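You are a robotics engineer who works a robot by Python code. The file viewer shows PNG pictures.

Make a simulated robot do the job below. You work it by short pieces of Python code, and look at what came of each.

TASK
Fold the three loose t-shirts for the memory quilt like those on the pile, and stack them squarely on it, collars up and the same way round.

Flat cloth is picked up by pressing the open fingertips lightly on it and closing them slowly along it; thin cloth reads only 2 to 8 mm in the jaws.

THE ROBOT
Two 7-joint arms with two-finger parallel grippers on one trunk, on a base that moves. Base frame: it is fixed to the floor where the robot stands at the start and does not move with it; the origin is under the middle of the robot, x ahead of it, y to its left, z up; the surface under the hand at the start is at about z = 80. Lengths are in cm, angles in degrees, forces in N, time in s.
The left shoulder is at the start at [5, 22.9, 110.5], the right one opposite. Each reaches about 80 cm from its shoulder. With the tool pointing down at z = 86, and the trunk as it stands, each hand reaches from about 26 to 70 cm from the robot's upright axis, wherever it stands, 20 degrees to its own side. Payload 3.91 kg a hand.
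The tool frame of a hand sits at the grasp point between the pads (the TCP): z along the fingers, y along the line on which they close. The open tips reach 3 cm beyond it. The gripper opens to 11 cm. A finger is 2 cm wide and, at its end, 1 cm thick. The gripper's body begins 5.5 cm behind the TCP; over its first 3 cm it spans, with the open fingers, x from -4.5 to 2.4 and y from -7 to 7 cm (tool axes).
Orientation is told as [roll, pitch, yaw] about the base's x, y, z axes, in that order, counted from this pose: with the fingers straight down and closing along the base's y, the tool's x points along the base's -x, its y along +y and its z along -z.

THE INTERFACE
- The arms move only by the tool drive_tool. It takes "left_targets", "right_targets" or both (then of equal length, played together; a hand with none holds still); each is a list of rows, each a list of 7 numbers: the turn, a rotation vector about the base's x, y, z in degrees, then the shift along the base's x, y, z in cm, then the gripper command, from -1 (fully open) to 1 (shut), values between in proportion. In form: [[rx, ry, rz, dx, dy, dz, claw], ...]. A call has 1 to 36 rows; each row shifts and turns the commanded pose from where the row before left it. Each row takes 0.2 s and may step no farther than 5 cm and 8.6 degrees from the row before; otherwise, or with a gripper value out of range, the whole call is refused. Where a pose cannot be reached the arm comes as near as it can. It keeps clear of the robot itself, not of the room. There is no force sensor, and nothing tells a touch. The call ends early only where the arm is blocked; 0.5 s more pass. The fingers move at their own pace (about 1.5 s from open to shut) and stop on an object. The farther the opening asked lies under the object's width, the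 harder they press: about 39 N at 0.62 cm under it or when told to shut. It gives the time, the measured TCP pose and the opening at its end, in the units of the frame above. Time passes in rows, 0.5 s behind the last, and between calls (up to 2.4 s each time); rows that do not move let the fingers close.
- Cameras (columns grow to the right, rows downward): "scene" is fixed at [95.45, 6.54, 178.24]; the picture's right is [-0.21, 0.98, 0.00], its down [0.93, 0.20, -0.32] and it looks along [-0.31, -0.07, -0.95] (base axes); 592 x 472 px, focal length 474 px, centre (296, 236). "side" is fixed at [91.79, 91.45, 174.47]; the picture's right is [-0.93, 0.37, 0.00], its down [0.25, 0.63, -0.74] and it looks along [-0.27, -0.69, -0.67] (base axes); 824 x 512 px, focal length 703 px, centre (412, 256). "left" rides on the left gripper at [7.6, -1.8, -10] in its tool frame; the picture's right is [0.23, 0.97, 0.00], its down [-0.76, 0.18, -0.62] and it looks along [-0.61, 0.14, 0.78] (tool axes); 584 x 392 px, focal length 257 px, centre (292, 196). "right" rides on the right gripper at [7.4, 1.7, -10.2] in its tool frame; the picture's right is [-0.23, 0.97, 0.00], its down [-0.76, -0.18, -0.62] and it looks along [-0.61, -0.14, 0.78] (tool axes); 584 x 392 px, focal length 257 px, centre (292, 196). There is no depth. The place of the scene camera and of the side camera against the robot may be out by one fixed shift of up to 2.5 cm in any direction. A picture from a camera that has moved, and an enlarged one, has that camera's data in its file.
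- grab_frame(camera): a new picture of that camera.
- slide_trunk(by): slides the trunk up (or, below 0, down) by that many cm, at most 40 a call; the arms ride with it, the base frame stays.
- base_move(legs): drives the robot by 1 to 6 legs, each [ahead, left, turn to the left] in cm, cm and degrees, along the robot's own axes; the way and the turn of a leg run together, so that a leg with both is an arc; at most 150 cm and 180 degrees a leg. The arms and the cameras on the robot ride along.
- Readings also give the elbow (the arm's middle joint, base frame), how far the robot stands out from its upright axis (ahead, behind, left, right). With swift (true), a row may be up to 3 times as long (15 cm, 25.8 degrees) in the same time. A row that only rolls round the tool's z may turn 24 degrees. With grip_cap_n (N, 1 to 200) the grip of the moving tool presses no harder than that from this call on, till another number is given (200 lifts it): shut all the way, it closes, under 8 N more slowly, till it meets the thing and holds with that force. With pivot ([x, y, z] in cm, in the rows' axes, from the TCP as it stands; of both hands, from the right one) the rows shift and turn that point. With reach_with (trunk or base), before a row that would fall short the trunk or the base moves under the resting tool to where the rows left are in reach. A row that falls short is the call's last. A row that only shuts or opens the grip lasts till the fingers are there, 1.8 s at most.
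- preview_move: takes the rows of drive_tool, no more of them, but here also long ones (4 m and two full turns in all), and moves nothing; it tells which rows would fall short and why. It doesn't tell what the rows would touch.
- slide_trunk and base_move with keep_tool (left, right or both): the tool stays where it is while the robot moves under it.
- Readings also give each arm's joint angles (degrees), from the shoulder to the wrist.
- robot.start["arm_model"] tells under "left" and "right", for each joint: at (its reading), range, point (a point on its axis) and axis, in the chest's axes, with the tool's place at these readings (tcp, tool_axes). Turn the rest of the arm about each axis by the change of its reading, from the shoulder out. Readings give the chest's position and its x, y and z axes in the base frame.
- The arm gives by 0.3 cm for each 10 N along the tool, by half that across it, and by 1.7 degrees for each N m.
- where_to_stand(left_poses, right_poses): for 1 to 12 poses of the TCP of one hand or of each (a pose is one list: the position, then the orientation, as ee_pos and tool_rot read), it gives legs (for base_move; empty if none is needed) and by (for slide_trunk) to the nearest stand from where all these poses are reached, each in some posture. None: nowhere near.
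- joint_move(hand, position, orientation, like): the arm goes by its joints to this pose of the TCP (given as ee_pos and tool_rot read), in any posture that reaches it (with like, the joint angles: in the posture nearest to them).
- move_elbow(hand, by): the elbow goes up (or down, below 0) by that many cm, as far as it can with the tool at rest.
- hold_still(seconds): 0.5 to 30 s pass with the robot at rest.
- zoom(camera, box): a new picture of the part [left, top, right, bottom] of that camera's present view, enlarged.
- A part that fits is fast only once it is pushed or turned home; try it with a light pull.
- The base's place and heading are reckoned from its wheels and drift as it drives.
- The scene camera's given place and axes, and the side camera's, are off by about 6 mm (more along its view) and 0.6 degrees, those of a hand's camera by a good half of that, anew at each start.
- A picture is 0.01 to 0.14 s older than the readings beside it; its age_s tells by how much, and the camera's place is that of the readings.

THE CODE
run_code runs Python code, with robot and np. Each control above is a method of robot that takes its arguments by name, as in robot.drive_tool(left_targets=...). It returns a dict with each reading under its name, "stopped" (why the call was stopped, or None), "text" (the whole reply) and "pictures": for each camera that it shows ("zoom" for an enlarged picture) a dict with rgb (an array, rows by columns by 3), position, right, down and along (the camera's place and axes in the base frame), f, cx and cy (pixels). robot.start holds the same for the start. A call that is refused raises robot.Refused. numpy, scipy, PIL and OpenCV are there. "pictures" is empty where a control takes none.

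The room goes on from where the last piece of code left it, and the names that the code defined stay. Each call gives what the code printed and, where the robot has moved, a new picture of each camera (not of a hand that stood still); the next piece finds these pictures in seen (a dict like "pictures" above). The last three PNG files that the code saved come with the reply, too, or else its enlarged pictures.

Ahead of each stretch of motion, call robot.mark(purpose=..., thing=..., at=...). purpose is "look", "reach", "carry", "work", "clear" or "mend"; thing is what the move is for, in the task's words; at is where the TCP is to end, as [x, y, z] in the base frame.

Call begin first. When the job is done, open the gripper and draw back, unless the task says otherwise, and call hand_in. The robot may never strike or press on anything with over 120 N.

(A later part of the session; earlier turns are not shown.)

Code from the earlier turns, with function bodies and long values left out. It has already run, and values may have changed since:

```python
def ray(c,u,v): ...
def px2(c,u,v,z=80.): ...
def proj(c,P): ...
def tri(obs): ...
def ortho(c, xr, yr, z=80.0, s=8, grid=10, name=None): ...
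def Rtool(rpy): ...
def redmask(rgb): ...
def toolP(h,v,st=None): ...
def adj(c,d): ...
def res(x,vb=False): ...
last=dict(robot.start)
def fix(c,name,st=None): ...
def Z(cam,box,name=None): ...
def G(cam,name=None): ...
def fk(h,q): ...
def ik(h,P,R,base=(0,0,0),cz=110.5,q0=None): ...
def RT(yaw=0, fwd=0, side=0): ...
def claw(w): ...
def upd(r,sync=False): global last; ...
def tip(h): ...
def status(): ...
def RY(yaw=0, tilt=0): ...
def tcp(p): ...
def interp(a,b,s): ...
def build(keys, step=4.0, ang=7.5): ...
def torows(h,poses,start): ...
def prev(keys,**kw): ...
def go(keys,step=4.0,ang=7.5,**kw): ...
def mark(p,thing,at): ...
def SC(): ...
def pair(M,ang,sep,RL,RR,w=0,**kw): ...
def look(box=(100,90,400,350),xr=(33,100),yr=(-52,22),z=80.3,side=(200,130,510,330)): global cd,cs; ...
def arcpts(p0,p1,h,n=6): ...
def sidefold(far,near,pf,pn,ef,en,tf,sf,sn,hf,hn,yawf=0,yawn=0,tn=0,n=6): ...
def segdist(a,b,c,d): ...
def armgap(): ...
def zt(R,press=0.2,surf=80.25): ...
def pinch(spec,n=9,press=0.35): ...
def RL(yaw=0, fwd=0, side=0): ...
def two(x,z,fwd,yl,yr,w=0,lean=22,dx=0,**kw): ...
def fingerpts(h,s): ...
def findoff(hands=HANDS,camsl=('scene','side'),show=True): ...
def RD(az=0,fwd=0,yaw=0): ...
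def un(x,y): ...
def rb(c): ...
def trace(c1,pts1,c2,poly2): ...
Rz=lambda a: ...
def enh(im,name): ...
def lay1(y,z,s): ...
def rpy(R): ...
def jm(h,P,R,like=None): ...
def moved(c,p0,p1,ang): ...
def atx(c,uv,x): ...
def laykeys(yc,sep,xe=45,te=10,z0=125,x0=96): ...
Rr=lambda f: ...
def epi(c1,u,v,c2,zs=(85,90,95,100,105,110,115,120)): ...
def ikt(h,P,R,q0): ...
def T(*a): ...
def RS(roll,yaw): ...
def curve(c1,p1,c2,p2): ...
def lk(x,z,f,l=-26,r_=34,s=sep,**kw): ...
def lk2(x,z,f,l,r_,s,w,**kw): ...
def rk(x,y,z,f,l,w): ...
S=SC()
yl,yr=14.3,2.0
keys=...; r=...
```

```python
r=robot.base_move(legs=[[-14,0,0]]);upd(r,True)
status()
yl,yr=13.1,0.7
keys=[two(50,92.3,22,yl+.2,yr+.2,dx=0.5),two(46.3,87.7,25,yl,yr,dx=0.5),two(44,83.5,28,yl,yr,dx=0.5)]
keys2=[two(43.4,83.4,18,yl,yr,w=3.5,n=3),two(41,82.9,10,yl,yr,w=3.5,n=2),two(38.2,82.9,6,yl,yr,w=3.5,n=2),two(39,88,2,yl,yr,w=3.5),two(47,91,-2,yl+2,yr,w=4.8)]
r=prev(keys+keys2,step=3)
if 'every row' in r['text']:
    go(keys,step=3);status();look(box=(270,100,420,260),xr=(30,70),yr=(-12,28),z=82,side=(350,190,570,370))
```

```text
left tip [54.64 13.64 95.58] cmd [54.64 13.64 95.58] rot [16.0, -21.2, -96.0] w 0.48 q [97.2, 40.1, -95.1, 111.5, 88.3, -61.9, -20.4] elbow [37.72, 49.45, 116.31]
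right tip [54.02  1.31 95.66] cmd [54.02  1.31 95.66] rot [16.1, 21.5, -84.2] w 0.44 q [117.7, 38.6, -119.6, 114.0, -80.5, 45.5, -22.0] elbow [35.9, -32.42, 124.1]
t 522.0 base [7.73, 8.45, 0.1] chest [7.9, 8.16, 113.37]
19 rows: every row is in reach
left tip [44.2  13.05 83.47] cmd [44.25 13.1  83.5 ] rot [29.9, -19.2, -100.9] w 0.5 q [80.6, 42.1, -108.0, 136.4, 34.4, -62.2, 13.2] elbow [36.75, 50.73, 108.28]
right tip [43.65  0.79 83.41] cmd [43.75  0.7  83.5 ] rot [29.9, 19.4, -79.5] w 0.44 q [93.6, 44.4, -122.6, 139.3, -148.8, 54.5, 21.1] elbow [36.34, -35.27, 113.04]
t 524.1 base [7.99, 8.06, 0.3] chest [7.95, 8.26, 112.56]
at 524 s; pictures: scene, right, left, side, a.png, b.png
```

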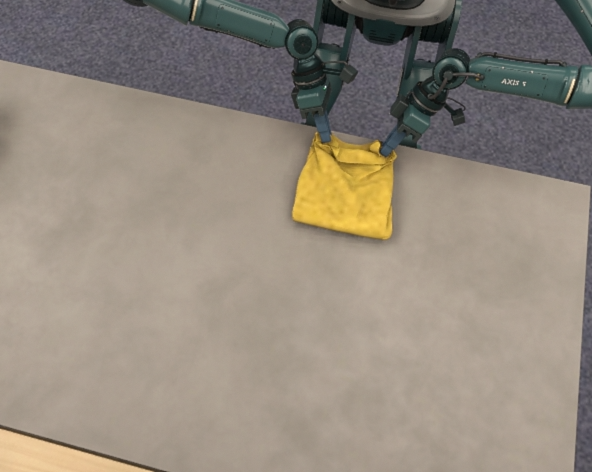

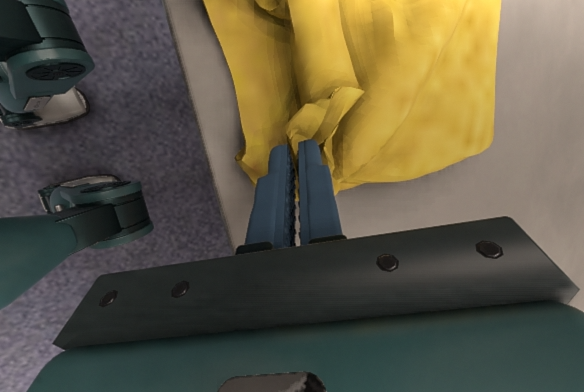

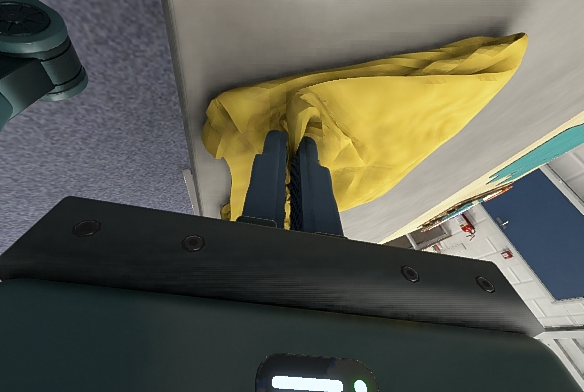

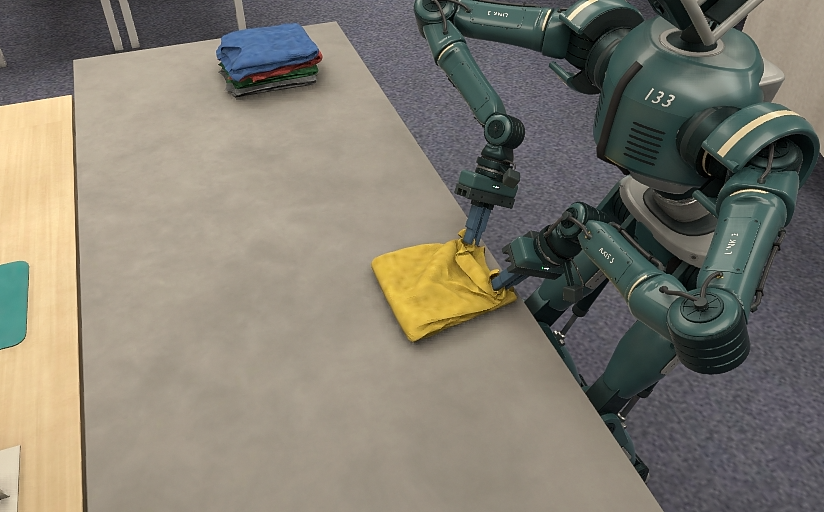

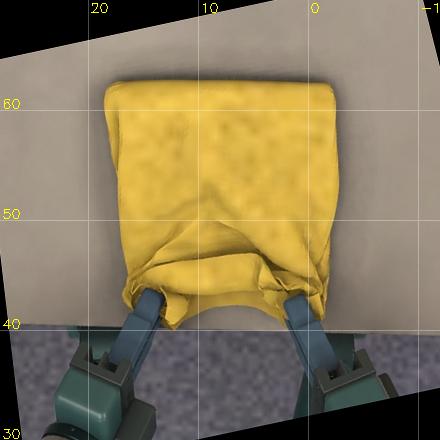

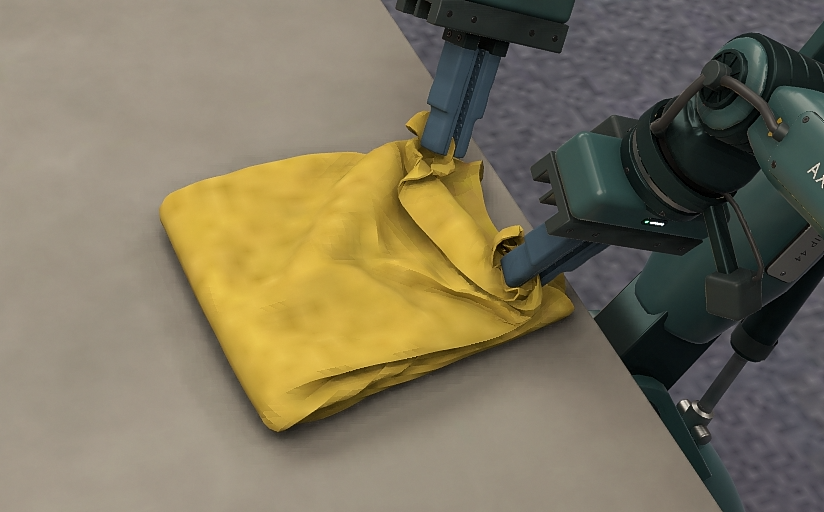

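```python
keys=[two(43,83.3,26,yl+.2,yr-.2,dx=0.5,n=1)]
keys2=[two(42.4,83.3,18,yl+.2,yr-.2,w=3.5,n=3),two(40,82.9,10,yl,yr,w=3.5,n=2),two(37.3,82.9,6,yl,yr,w=3.5,n=2),two(38.5,88,2,yl,yr,w=3.5),
 {'left':((48,17,91),RL(-90,-3,-22),4.8),'right':((46.5,4,89),RL(-90,3,22),0.5)}]
r=prev(keys+keys2)
if 'every row' in r['text']:
    go(keys);mark('clear','yellow t-shirt',(46,3,92));go(keys2);status();look(box=(270,100,420,260),xr=(30,70),yr=(-12,28),z=82,side=(350,190,570,370))
```

```text
13 rows: every row is in reach
left tip [47.94 16.99 90.82] cmd [48. 17. 91.] rot [-3.4, -22.3, -88.8] w 4.81 q [94.1, 46.2, -97.2, 113.7, 103.2, -65.8, -25.5] elbow [35.32, 52.35, 113.61]
right tip [46.37  4.05 88.87] cmd [46.5  4.  89. ] rot [2.9, 21.7, -88.8] w 0.45 q [107.3, 36.2, -115.9, 119.3, -82.9, 48.0, -12.4] elbow [37.97, -31.45, 119.39]
t 527.8 base [7.99, 8.07, 0.3] chest [7.82, 8.13, 112.53]
at 528 s; pictures: scene, right, left, side, a.png, b.png
```

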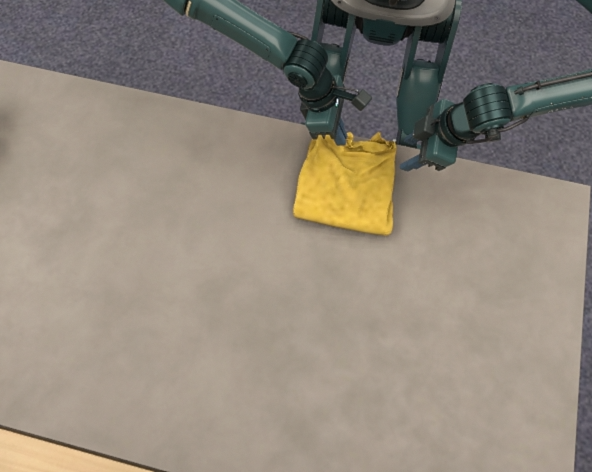

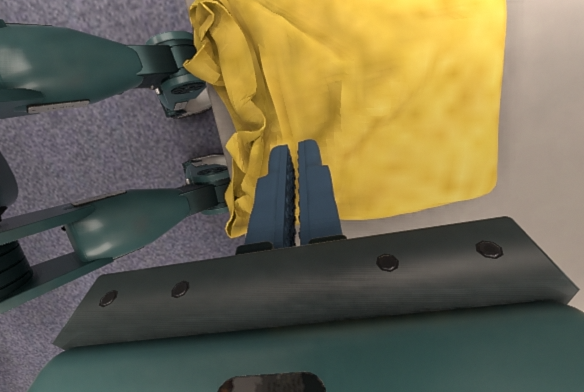

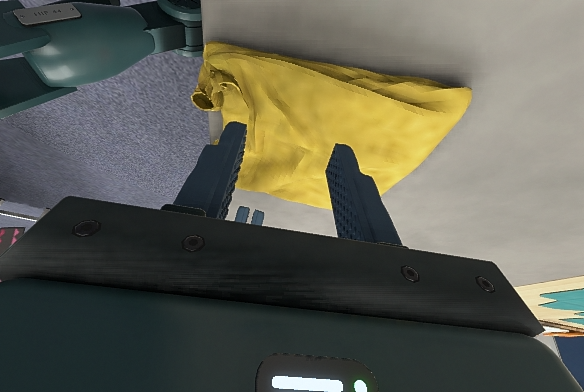

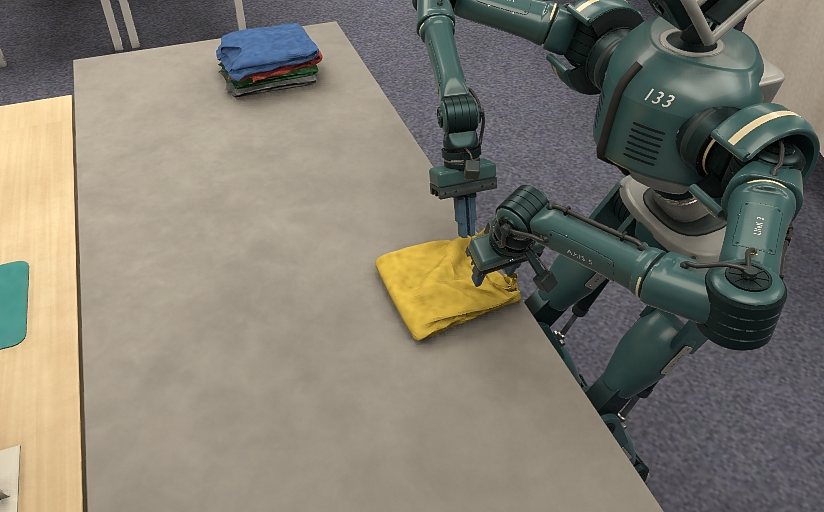

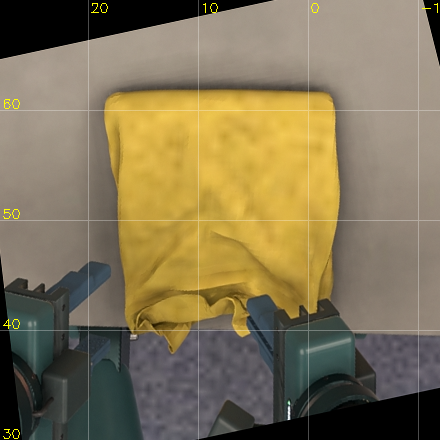

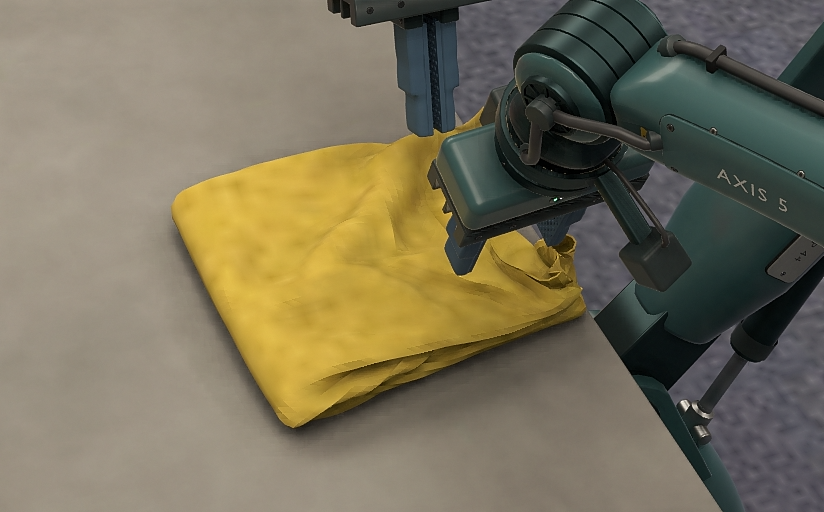

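```python
mark('work','yellow t-shirt',(39,7,85.5))
keys=[{'right':((46.6,7.6,85.5),Rr(4),0.5),'left':((53,19,91),RL(-90,-4,-22),4.8),'n':2},
{'right':((46.3,8.3,82.8),Rr(6),0.5),'left':((57,19,90),RL(-90,-5,-22),4.8),'n':2},
{'right':((38.8,8.3,82.7),Rr(6),0.5),'left':((60,18,89),RL(-90,-6,-22),4.8),'n':5},
{'right':((39.3,6.5,88),Rr(3),2),'left':((60.5,17,88),RL(-90,-7,-22),4.8),'n':2},
{'right':((55,1.3,89),Rr(-5),4.8),'left':((61,14.5,87),RL(-90,-7,-22),4.8)},two(61.2,85,-7,13.9,0.9,w=4.8,n=2)]
r=prev(keys)
if 'every row' in r['text']:
    go(keys);status();look(box=(270,100,420,260),xr=(30,70),yr=(-12,28),z=82,side=(350,190,570,370))
```

```text
18 rows: every row is in reach
left tip [61.   13.8  84.99] cmd [61.2 13.9 85. ] rot [-7.4, -21.8, -87.4] w 4.81 q [85.2, 24.5, -96.8, 70.7, 109.9, -69.7, -48.0] elbow [41.54, 41.95, 110.56]
right tip [60.99  1.04 84.93] cmd [61.2  0.9 85. ] rot [-7.8, 21.7, -92.7] w 4.77 q [91.9, 25.3, -108.8, 71.5, -59.9, 64.4, -52.0] elbow [42.03, -26.15, 113.41]
t 531.8 base [7.99, 8.07, 0.3] chest [8.02, 8.14, 113.18]
at 532 s; pictures: scene, right, left, side, a.png, b.png
```

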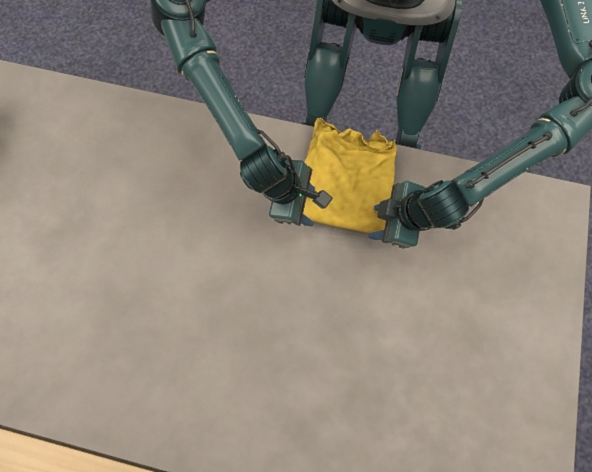

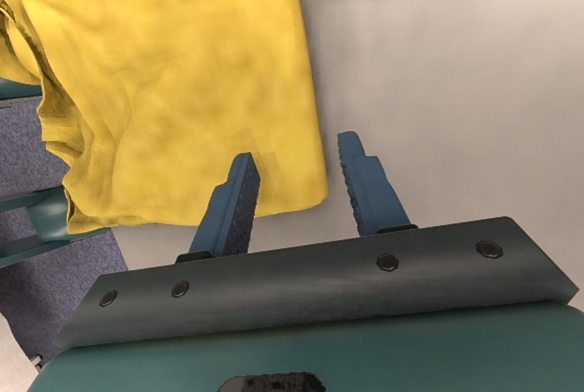

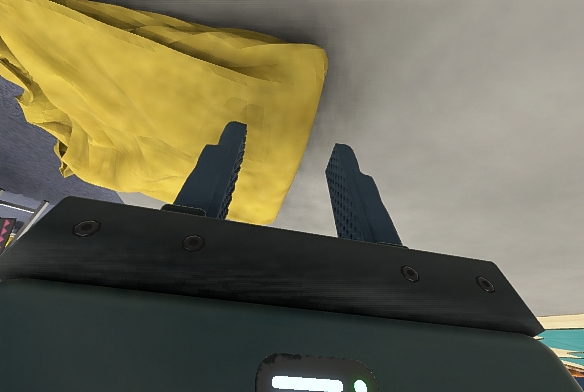

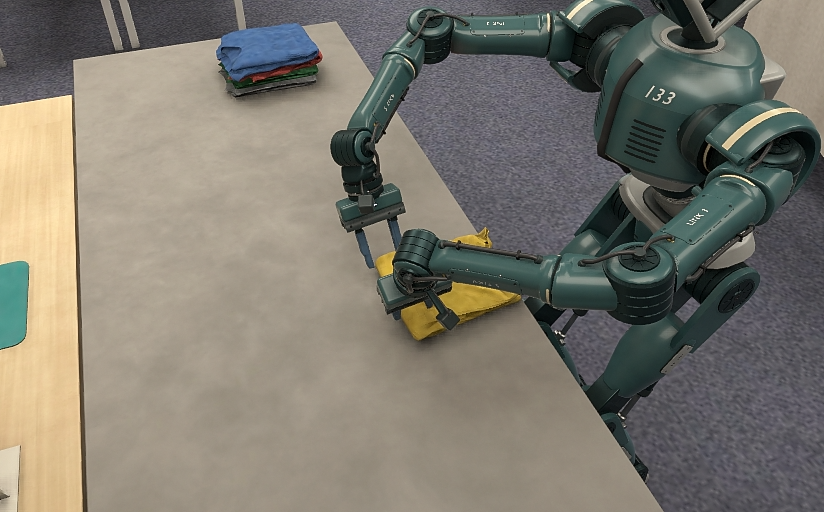

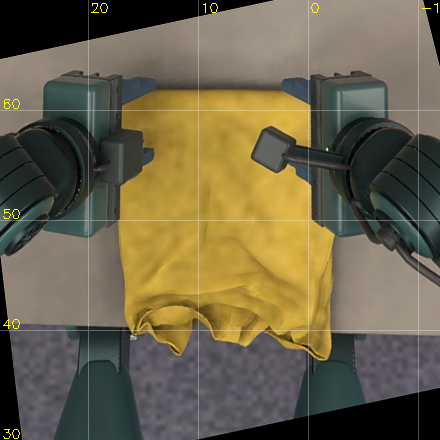

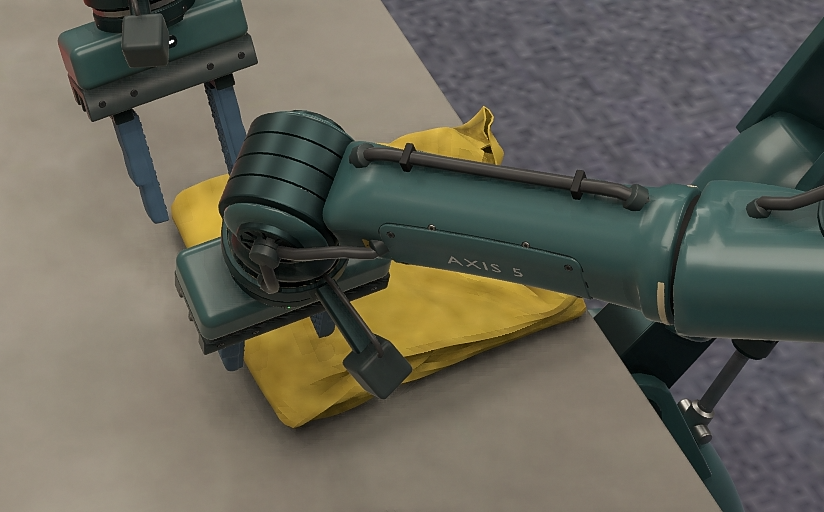

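```python
S=SC()
print([px2(S['right'],u,v,81.6)[:2].round(1).tolist() for u,v in [(302,5),(326,200)]],[px2(S['left'],u,v,81.6)[:2].round(1).tolist() for u,v in [(327,55),(290,190)]])
yl,yr=14.0,0.8
mark('reach','yellow t-shirt',(60,0,83.5))
go([two(61.3,80.7,-7,yl,yr,w=4.8,n=3),two(59.9,80.75,-7,yl,yr,w=0,n=8),two(59.9,80.75,-7,yl,yr,w=0,n=1)]);status()
if min(last['left_gripper_width'],last['right_gripper_width'])>0.5:
    mark('carry','yellow t-shirt',(66,0,119))
    keys=[two(59.2,86,-5,yl,yr),two(57,95,3,yl,yr),two(58.5,105,12,yl,yr),two(66.5,117,22,yl,yr)]
    r=prev(keys,step=3)
    if 'every row' in r['text']:
        go(keys,step=3);status()
        cb=Z('side',[300,50,520,300],'b.png');ca=Z('scene',[250,90,450,280],'a.png')
```

```text
[[62.3, 9.3], [61.7, -2.8]] [[61.6, 17.9], [62.4, 4.6]]
left tip [59.99 14.02 81.09] cmd [59.9  14.   80.75] rot [-7.3, -22.2, -86.9] w 0.63 q [81.0, 25.1, -98.1, 72.0, 107.6, -65.0, -48.0] elbow [41.22, 42.76, 108.06]
right tip [59.99  0.9  81.17] cmd [59.9   0.8  80.75] rot [-7.3, 22.2, -92.7] w 0.73 q [87.9, 26.0, -109.7, 72.9, -62.4, 59.6, -52.1] elbow [41.89, -26.67, 111.51]
t 534.4 base [7.99, 8.06, 0.3] chest [7.94, 8.17, 113.34]
15 rows: every row is in reach
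left tip [ 66.33  13.99 116.98] cmd [ 66.5  14.  117. ] rot [23.2, -20.4, -98.6] w 0.6 q [113.4, 24.8, -85.4, 70.9, 105.2, -79.7, -44.8] elbow [39.51, 42.24, 124.83]
right tip [ 66.4    0.82 116.99] cmd [ 66.5   0.8 117. ] rot [23.3, 20.2, -81.3] w 0.69 q [121.2, 26.9, -98.6, 71.8, -64.5, 73.6, -48.6] elbow [37.6, -26.69, 128.25]
t 537.9 base [7.99, 8.06, 0.3] chest [7.91, 8.23, 113.42]
at 538 s; pictures: scene, right, left, side, b.png, a.png
```

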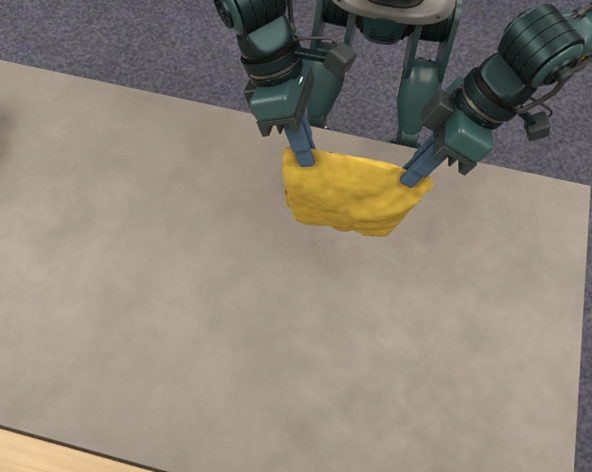

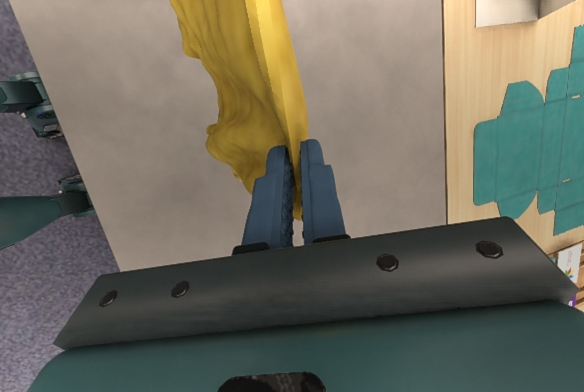

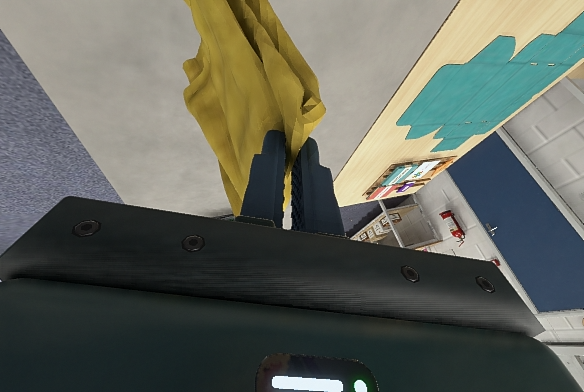

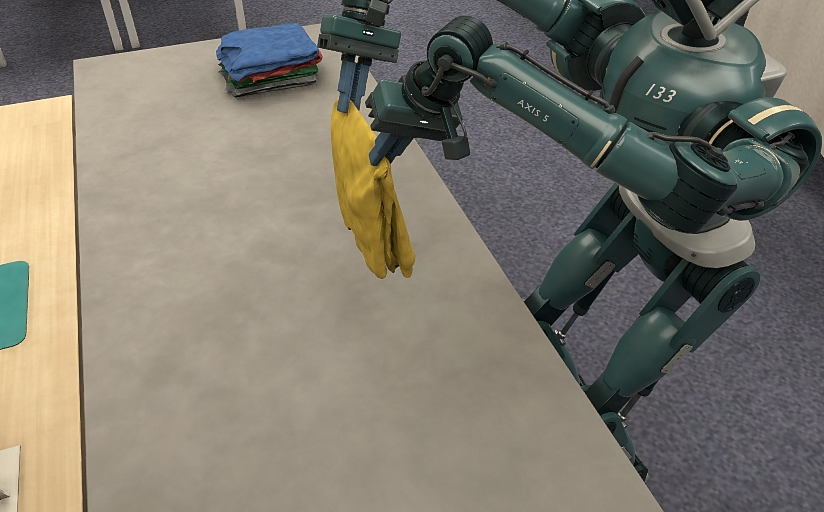

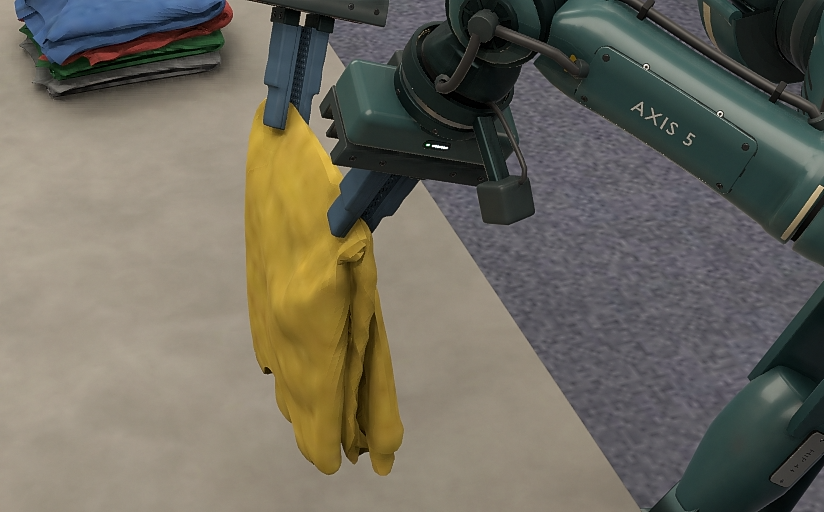

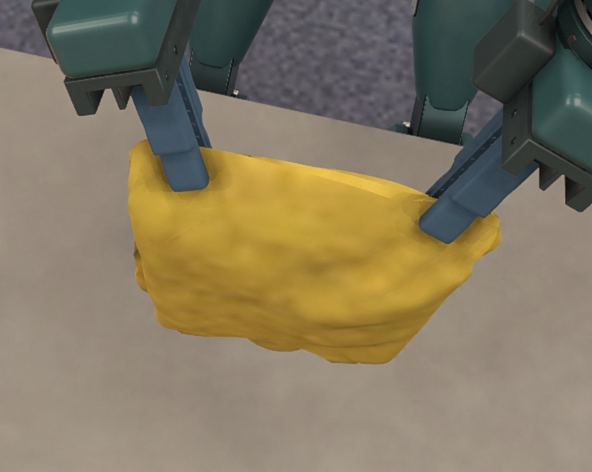

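```python
print(tri([(ca,388,362),(cb,330,473)]),tri([(ca,160,325),(cb,265,372)]))
mark('carry','yellow t-shirt',(66,-94,119))
r=robot.base_move(legs=[[-0.8,-92,0]]);upd(r,True);status()
c=Z('side',[190,0,370,120],'b.png')
```

```text
(array([67.3510258 , 16.00558931, 95.99597653]), [[-1.6, 10.1], [8.2, -4.9]]) (array([67.30485436, -0.46503749, 93.10701342]), [[-1.9, 13.3], [10.1, -6.0]])
left tip [ 65.92 -80.17 116.88] cmd [ 65.92 -80.17 116.88] rot [23.3, -20.5, -98.3] w 0.6 q [113.4, 24.9, -85.5, 71.1, 105.1, -79.5, -44.6] elbow [38.65, -51.99, 125.04]
right tip [ 66.31 -93.3  117.02] cmd [ 66.31 -93.3  117.02] rot [23.3, 20.2, -80.9] w 0.69 q [121.2, 27.0, -98.6, 71.8, -64.6, 73.5, -48.5] elbow [37.52, -121.44, 127.97]
t 546.9 base [7.98, -86.12, 0.6] chest [7.62, -86.35, 113.41]
at 547 s; pictures: scene, right, left, side, b.png
```

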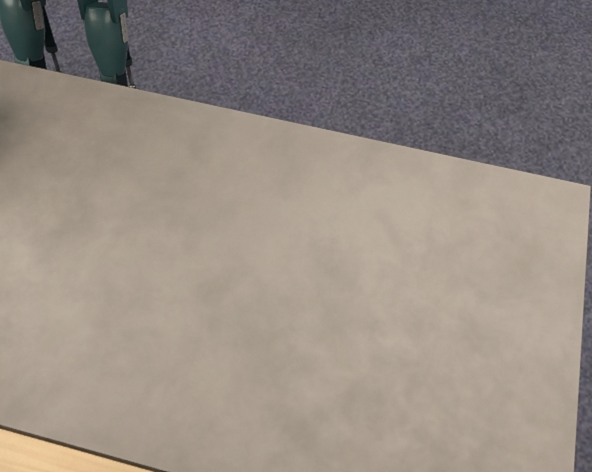

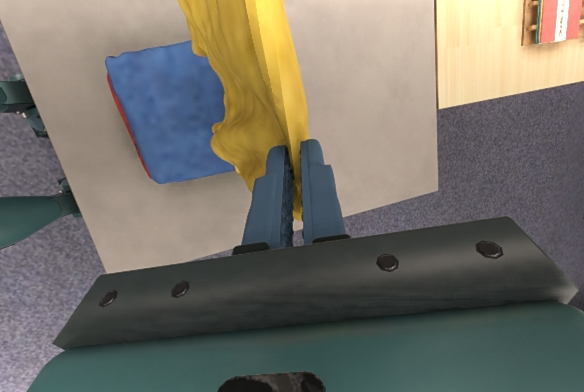

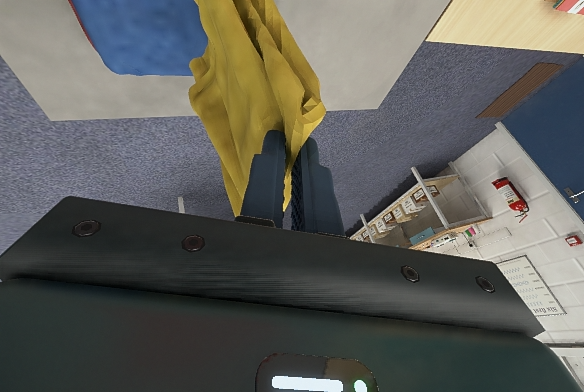

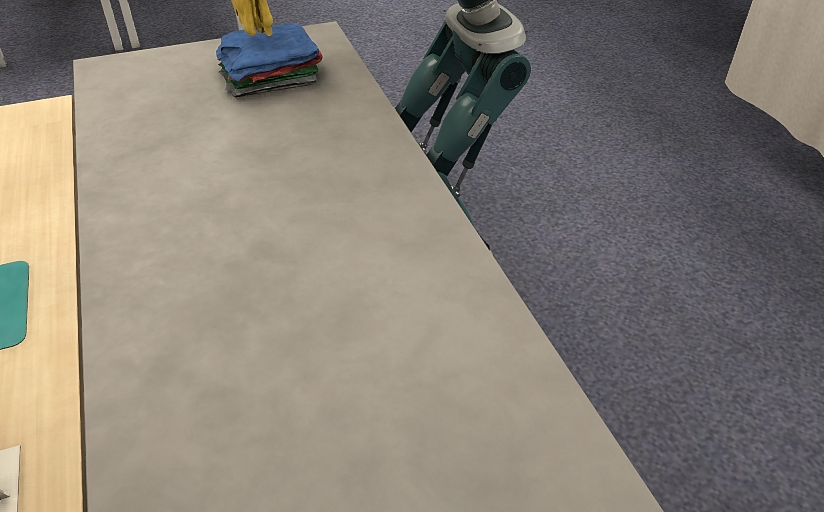

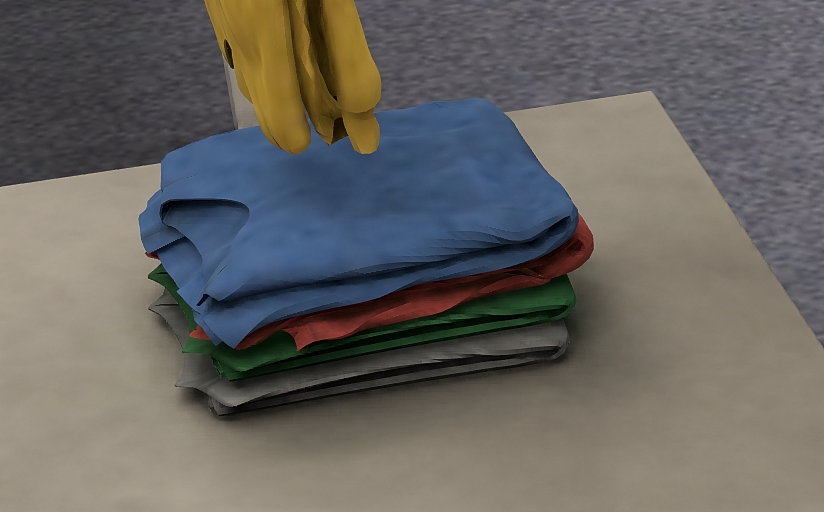

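```python
S=SC()
print(tri([(S['right'],158,183),(S['left'],113,72)]))
for z in (88.5,89.5):
    print(z,'R',[px2(S['right'],u,v,z)[:2].round(1).tolist() for u,v in [(106,58),(158,183),(130,128),(150,48),(190,41),(200,177),(235,170)]])
    print('  L',[px2(S['left'],u,v,z)[:2].round(1).tolist() for u,v in [(72,2),(113,72),(150,76),(188,75)]])
cR=Z('right',[80,20,290,200],'a.png')
```

```text
(array([ 52.32757305, -95.92061172,  89.01658146]), [[0.3, -0.1], [-0.4, 0.0]])
88.5 R [[51.2, -78.5], [52.2, -96.0], [51.1, -87.6], [56.9, -78.0], [62.3, -77.7], [58.2, -96.6], [63.7, -96.8]]
  L [[51.2, -87.7], [52.2, -96.3], [56.7, -97.0], [62.0, -96.8]]
89.5 R [[51.5, -78.8], [52.4, -95.9], [51.4, -87.7], [57.0, -78.3], [62.3, -78.0], [58.3, -96.4], [63.7, -96.6]]
  L [[51.5, -87.2], [52.5, -95.6], [56.8, -96.2], [61.9, -96.1]]
at 548 s; pictures: a.png
```

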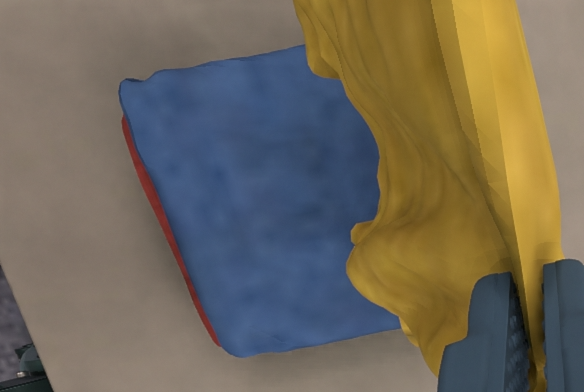

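```python
yl,yr=-80.4,-93.6
mark('carry','yellow t-shirt',(51.5,-94.5,94))
P=[(75,115.3,30),(80.5,112.2,35),(78.2,109.2,35),(72.5,107.3,36),(66.8,104,38),(61.3,99.8,42),(57.4,95.6,45),(55.6,93.6,45)]
keys=[two(x,z,f,yl,yr) for x,z,f in P]
r=prev(keys+[two(53.3,92,45,yl,yr)],step=2.5)
if 'every row' in r['text']:
    go(keys,step=2.5);status()
    c=Z('side',[190,0,370,120],'b.png')
```

```text
25 rows: every row is in reach
left tip [ 55.81 -80.37  93.77] cmd [ 55.6 -80.4  93.6] rot [47.0, -15.1, -105.7] w 0.51 q [90.3, 43.8, -102.1, 127.3, 36.3, -57.0, 2.6] elbow [36.0, -43.16, 113.36]
right tip [ 55.55 -93.68  93.72] cmd [ 55.6 -93.6  93.6] rot [47.1, 15.3, -74.1] w 0.68 q [102.7, 45.4, -116.0, 129.2, -145.3, 50.4, 10.6] elbow [35.7, -129.83, 117.79]
t 552.5 base [7.98, -86.13, 0.6] chest [7.67, -86.35, 113.65]
at 553 s; pictures: scene, right, left, side, b.png
```

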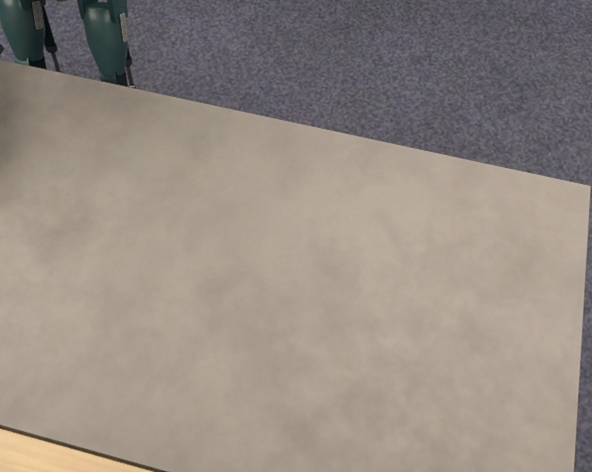

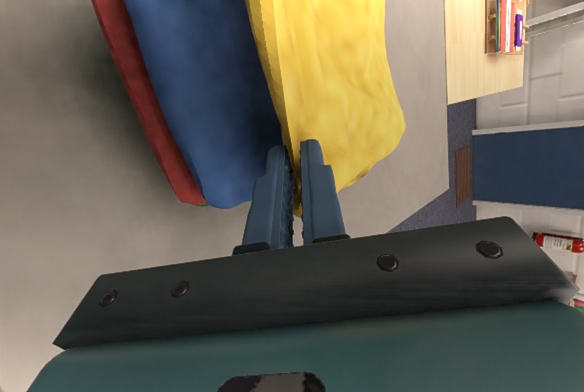

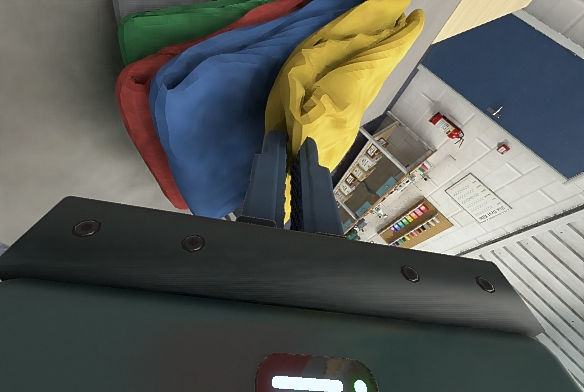

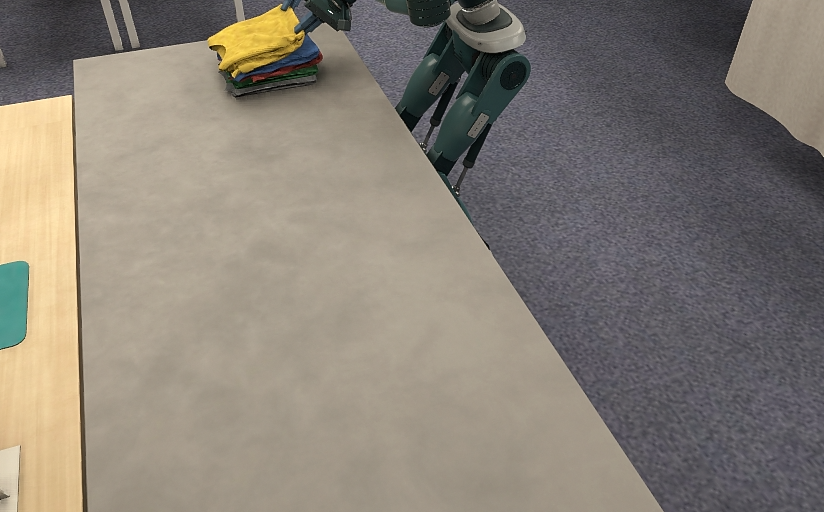

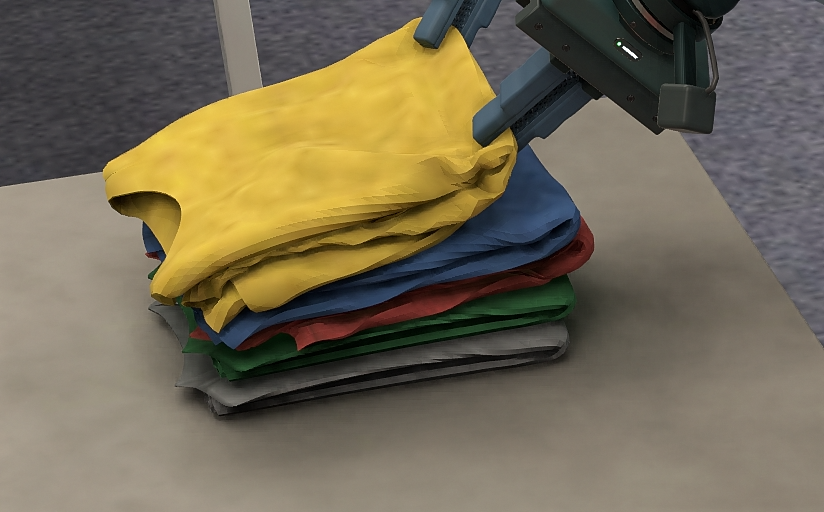

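```python
keys=[two(54.2,92.7,45,yl,yr),two(53.1,91.9,45,yl,yr)]
r=prev(keys,step=1.2)
if 'every row' in r['text']:
    go(keys,step=1.2);status()
    c=Z('side',[190,0,370,120],'b.png')
```

```text
4 rows: every row is in reach
left tip [ 53.31 -80.49  91.98] cmd [ 53.1 -80.4  91.9] rot [47.0, -15.1, -105.7] w 0.51 q [88.5, 44.2, -103.8, 131.5, 31.1, -59.7, 6.7] elbow [35.68, -43.05, 111.96]
right tip [ 52.99 -93.65  92.04] cmd [ 53.1 -93.6  91.9] rot [47.0, 15.3, -74.1] w 0.68 q [100.2, 46.0, -116.9, 133.7, -151.0, 54.0, 14.7] elbow [35.51, -129.82, 116.39]
t 554.0 base [7.98, -86.13, 0.6] chest [7.64, -86.28, 113.19]
at 554 s; pictures: scene, right, left, side, b.png
```

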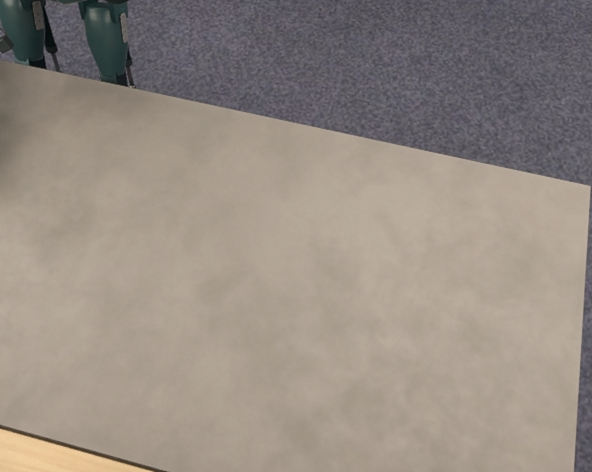

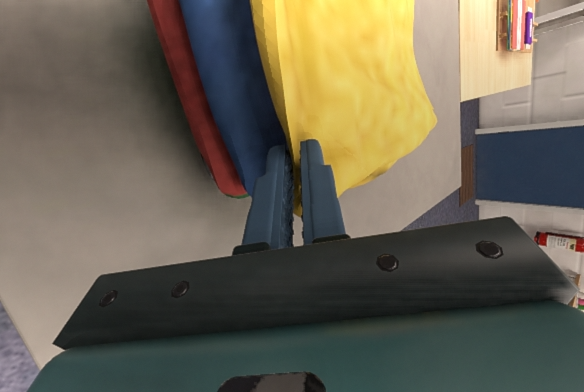

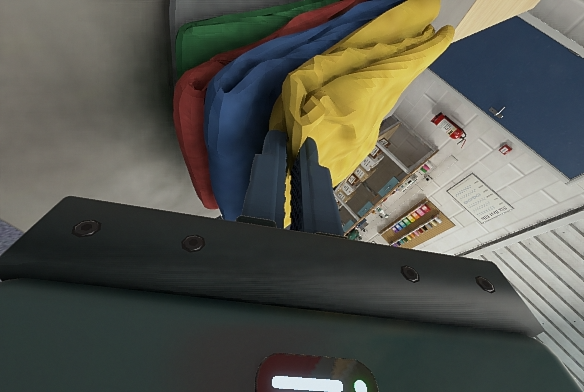

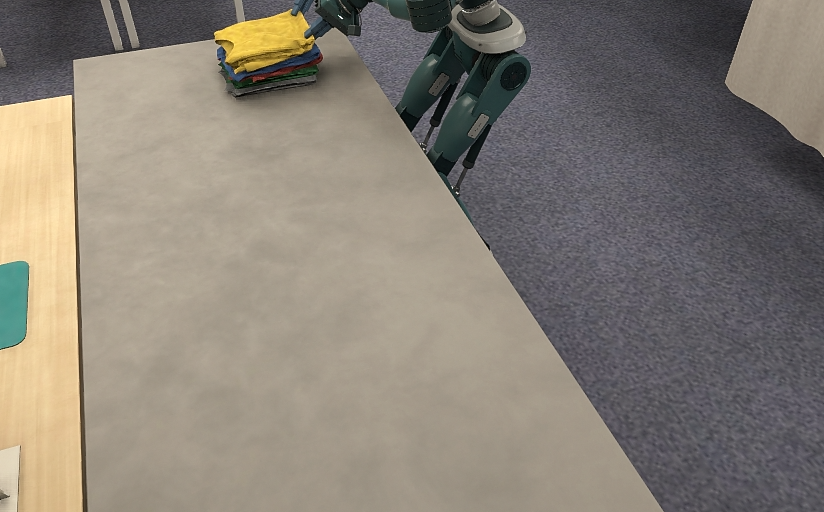

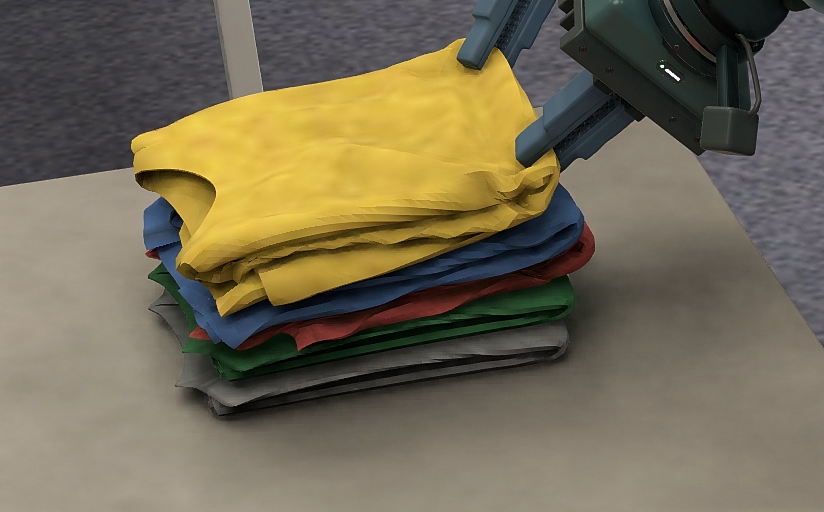

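```python
mark('clear','yellow t-shirt',(56,-99,116))
keys=[two(53,92.4,45,yl,yr,w=3.2,n=3),two(48.8,93.6,40,yl,yr,w=3.2,n=3),two(48,100,25,yl,yr,w=4.5),two(56,114,12,yl+3,yr-4,w=11)]
r=prev(keys)
if 'every row' in r['text']:
    go(keys);status()
    c=Z('side',[190,0,370,120],'b.png')
```

```text
13 rows: every row is in reach
left tip [ 56.09 -77.41 114.06] cmd [ 56.  -77.4 114. ] rot [12.8, -21.1, -95.1] w 10.98 q [113.0, 37.5, -83.5, 93.0, 111.7, -84.2, -33.0] elbow [35.93, -45.97, 123.37]
right tip [ 56.   -97.59 114.29] cmd [ 56.  -97.6 114. ] rot [12.8, 21.7, -85.2] w 11.01 q [124.4, 42.2, -98.7, 94.6, -59.4, 77.7, -38.5] elbow [33.33, -128.47, 126.82]
t 557.2 base [7.98, -86.13, 0.6] chest [7.63, -86.29, 113.24]
at 557 s; pictures: scene, right, left, side, b.png
```

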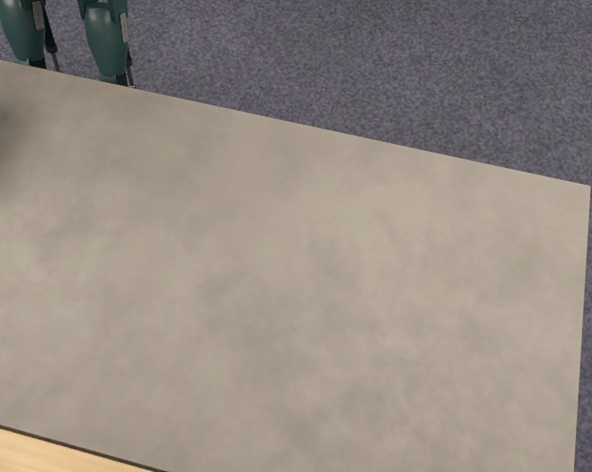

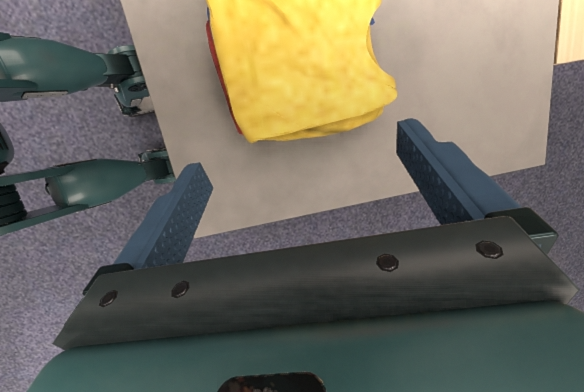

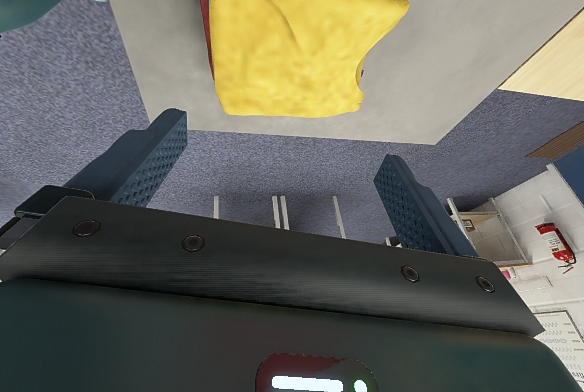

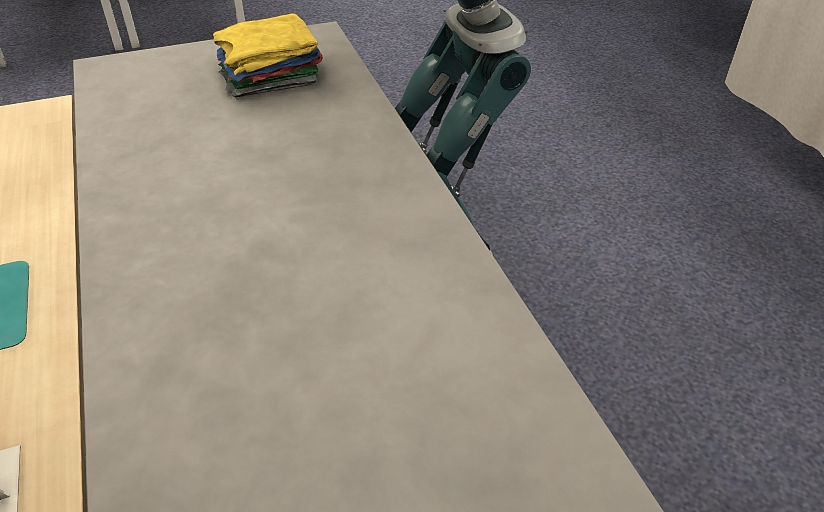

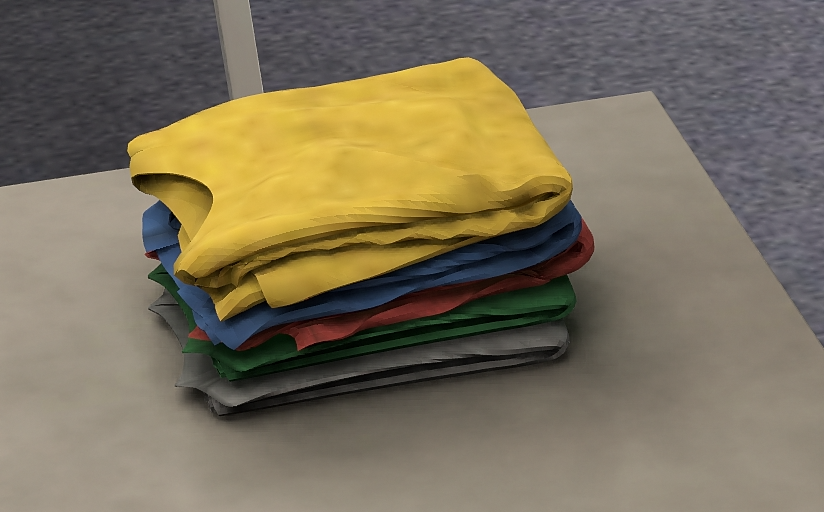

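```python
S=SC()
print(tri([(S['right'],249,141),(S['left'],226,112)]),tri([(S['right'],396,96),(S['left'],362,105)]))
for z in (90.5,92):
    print(z,'R',[px2(S['right'],u,v,z)[:2].round(1).tolist() for u,v in [(249,141),(320,137),(380,112),(396,92),(207,3),(381,3)]])
    print('  L',[px2(S['left'],u,v,z)[:2].round(1).tolist() for u,v in [(226,112),(335,116),(362,105),(408,5),(209,3)]])
cR=Z('right',[170,0,430,175],'a.png');cL=Z('left',[170,0,430,175],'c.png');c=Z('side',[200,0,340,105],'b.png')
```

```text
(array([ 52.33550696, -96.63935693,  91.08589876]), [[1.6, -0.4], [-1.5, 0.0]]) (array([ 75.73421567, -94.78798888,  89.02905413]), [[2.7, -1.0], [-2.1, -0.6]])
90.5 R [[52.1, -96.7], [62.3, -98.3], [71.8, -96.6], [74.6, -94.3], [51.2, -79.2], [73.6, -82.8]]
  L [[52.6, -97.2], [71.3, -96.5], [75.2, -93.6], [74.0, -78.5], [51.0, -81.7]]
92 R [[52.2, -96.6], [62.0, -98.2], [71.1, -96.6], [73.8, -94.4], [51.3, -79.8], [72.9, -83.3]]
  L [[52.6, -95.7], [70.4, -95.1], [74.2, -92.4], [73.0, -77.9], [51.1, -80.9]]
at 557 s; pictures: a.png, c.png, b.png
```

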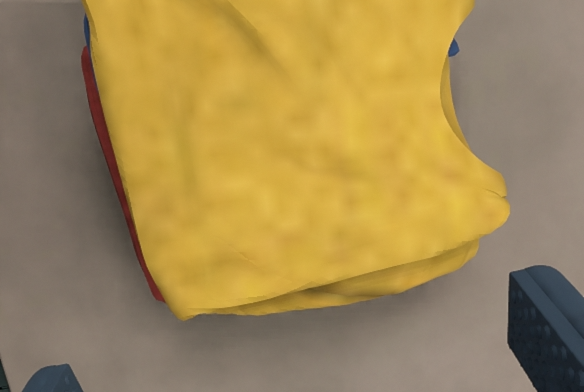

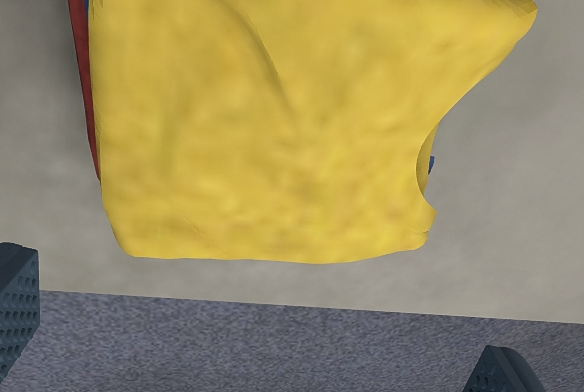

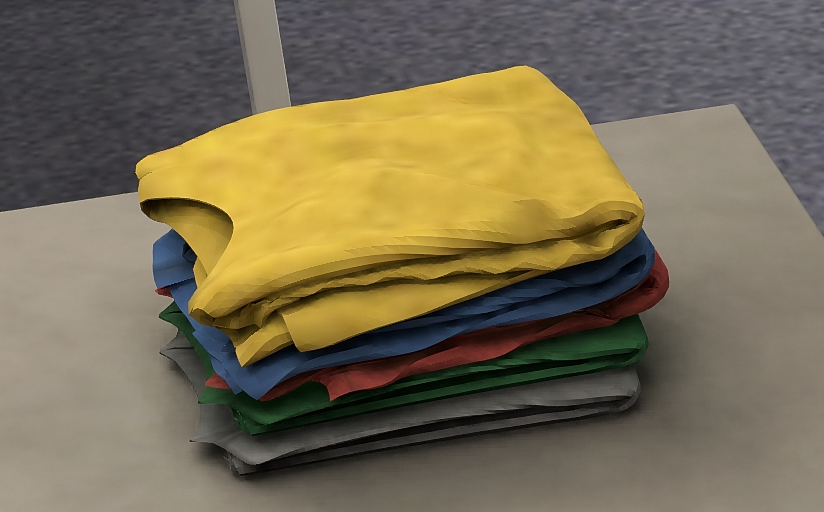

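Request:
hand_in()

```text
Handed in.
```

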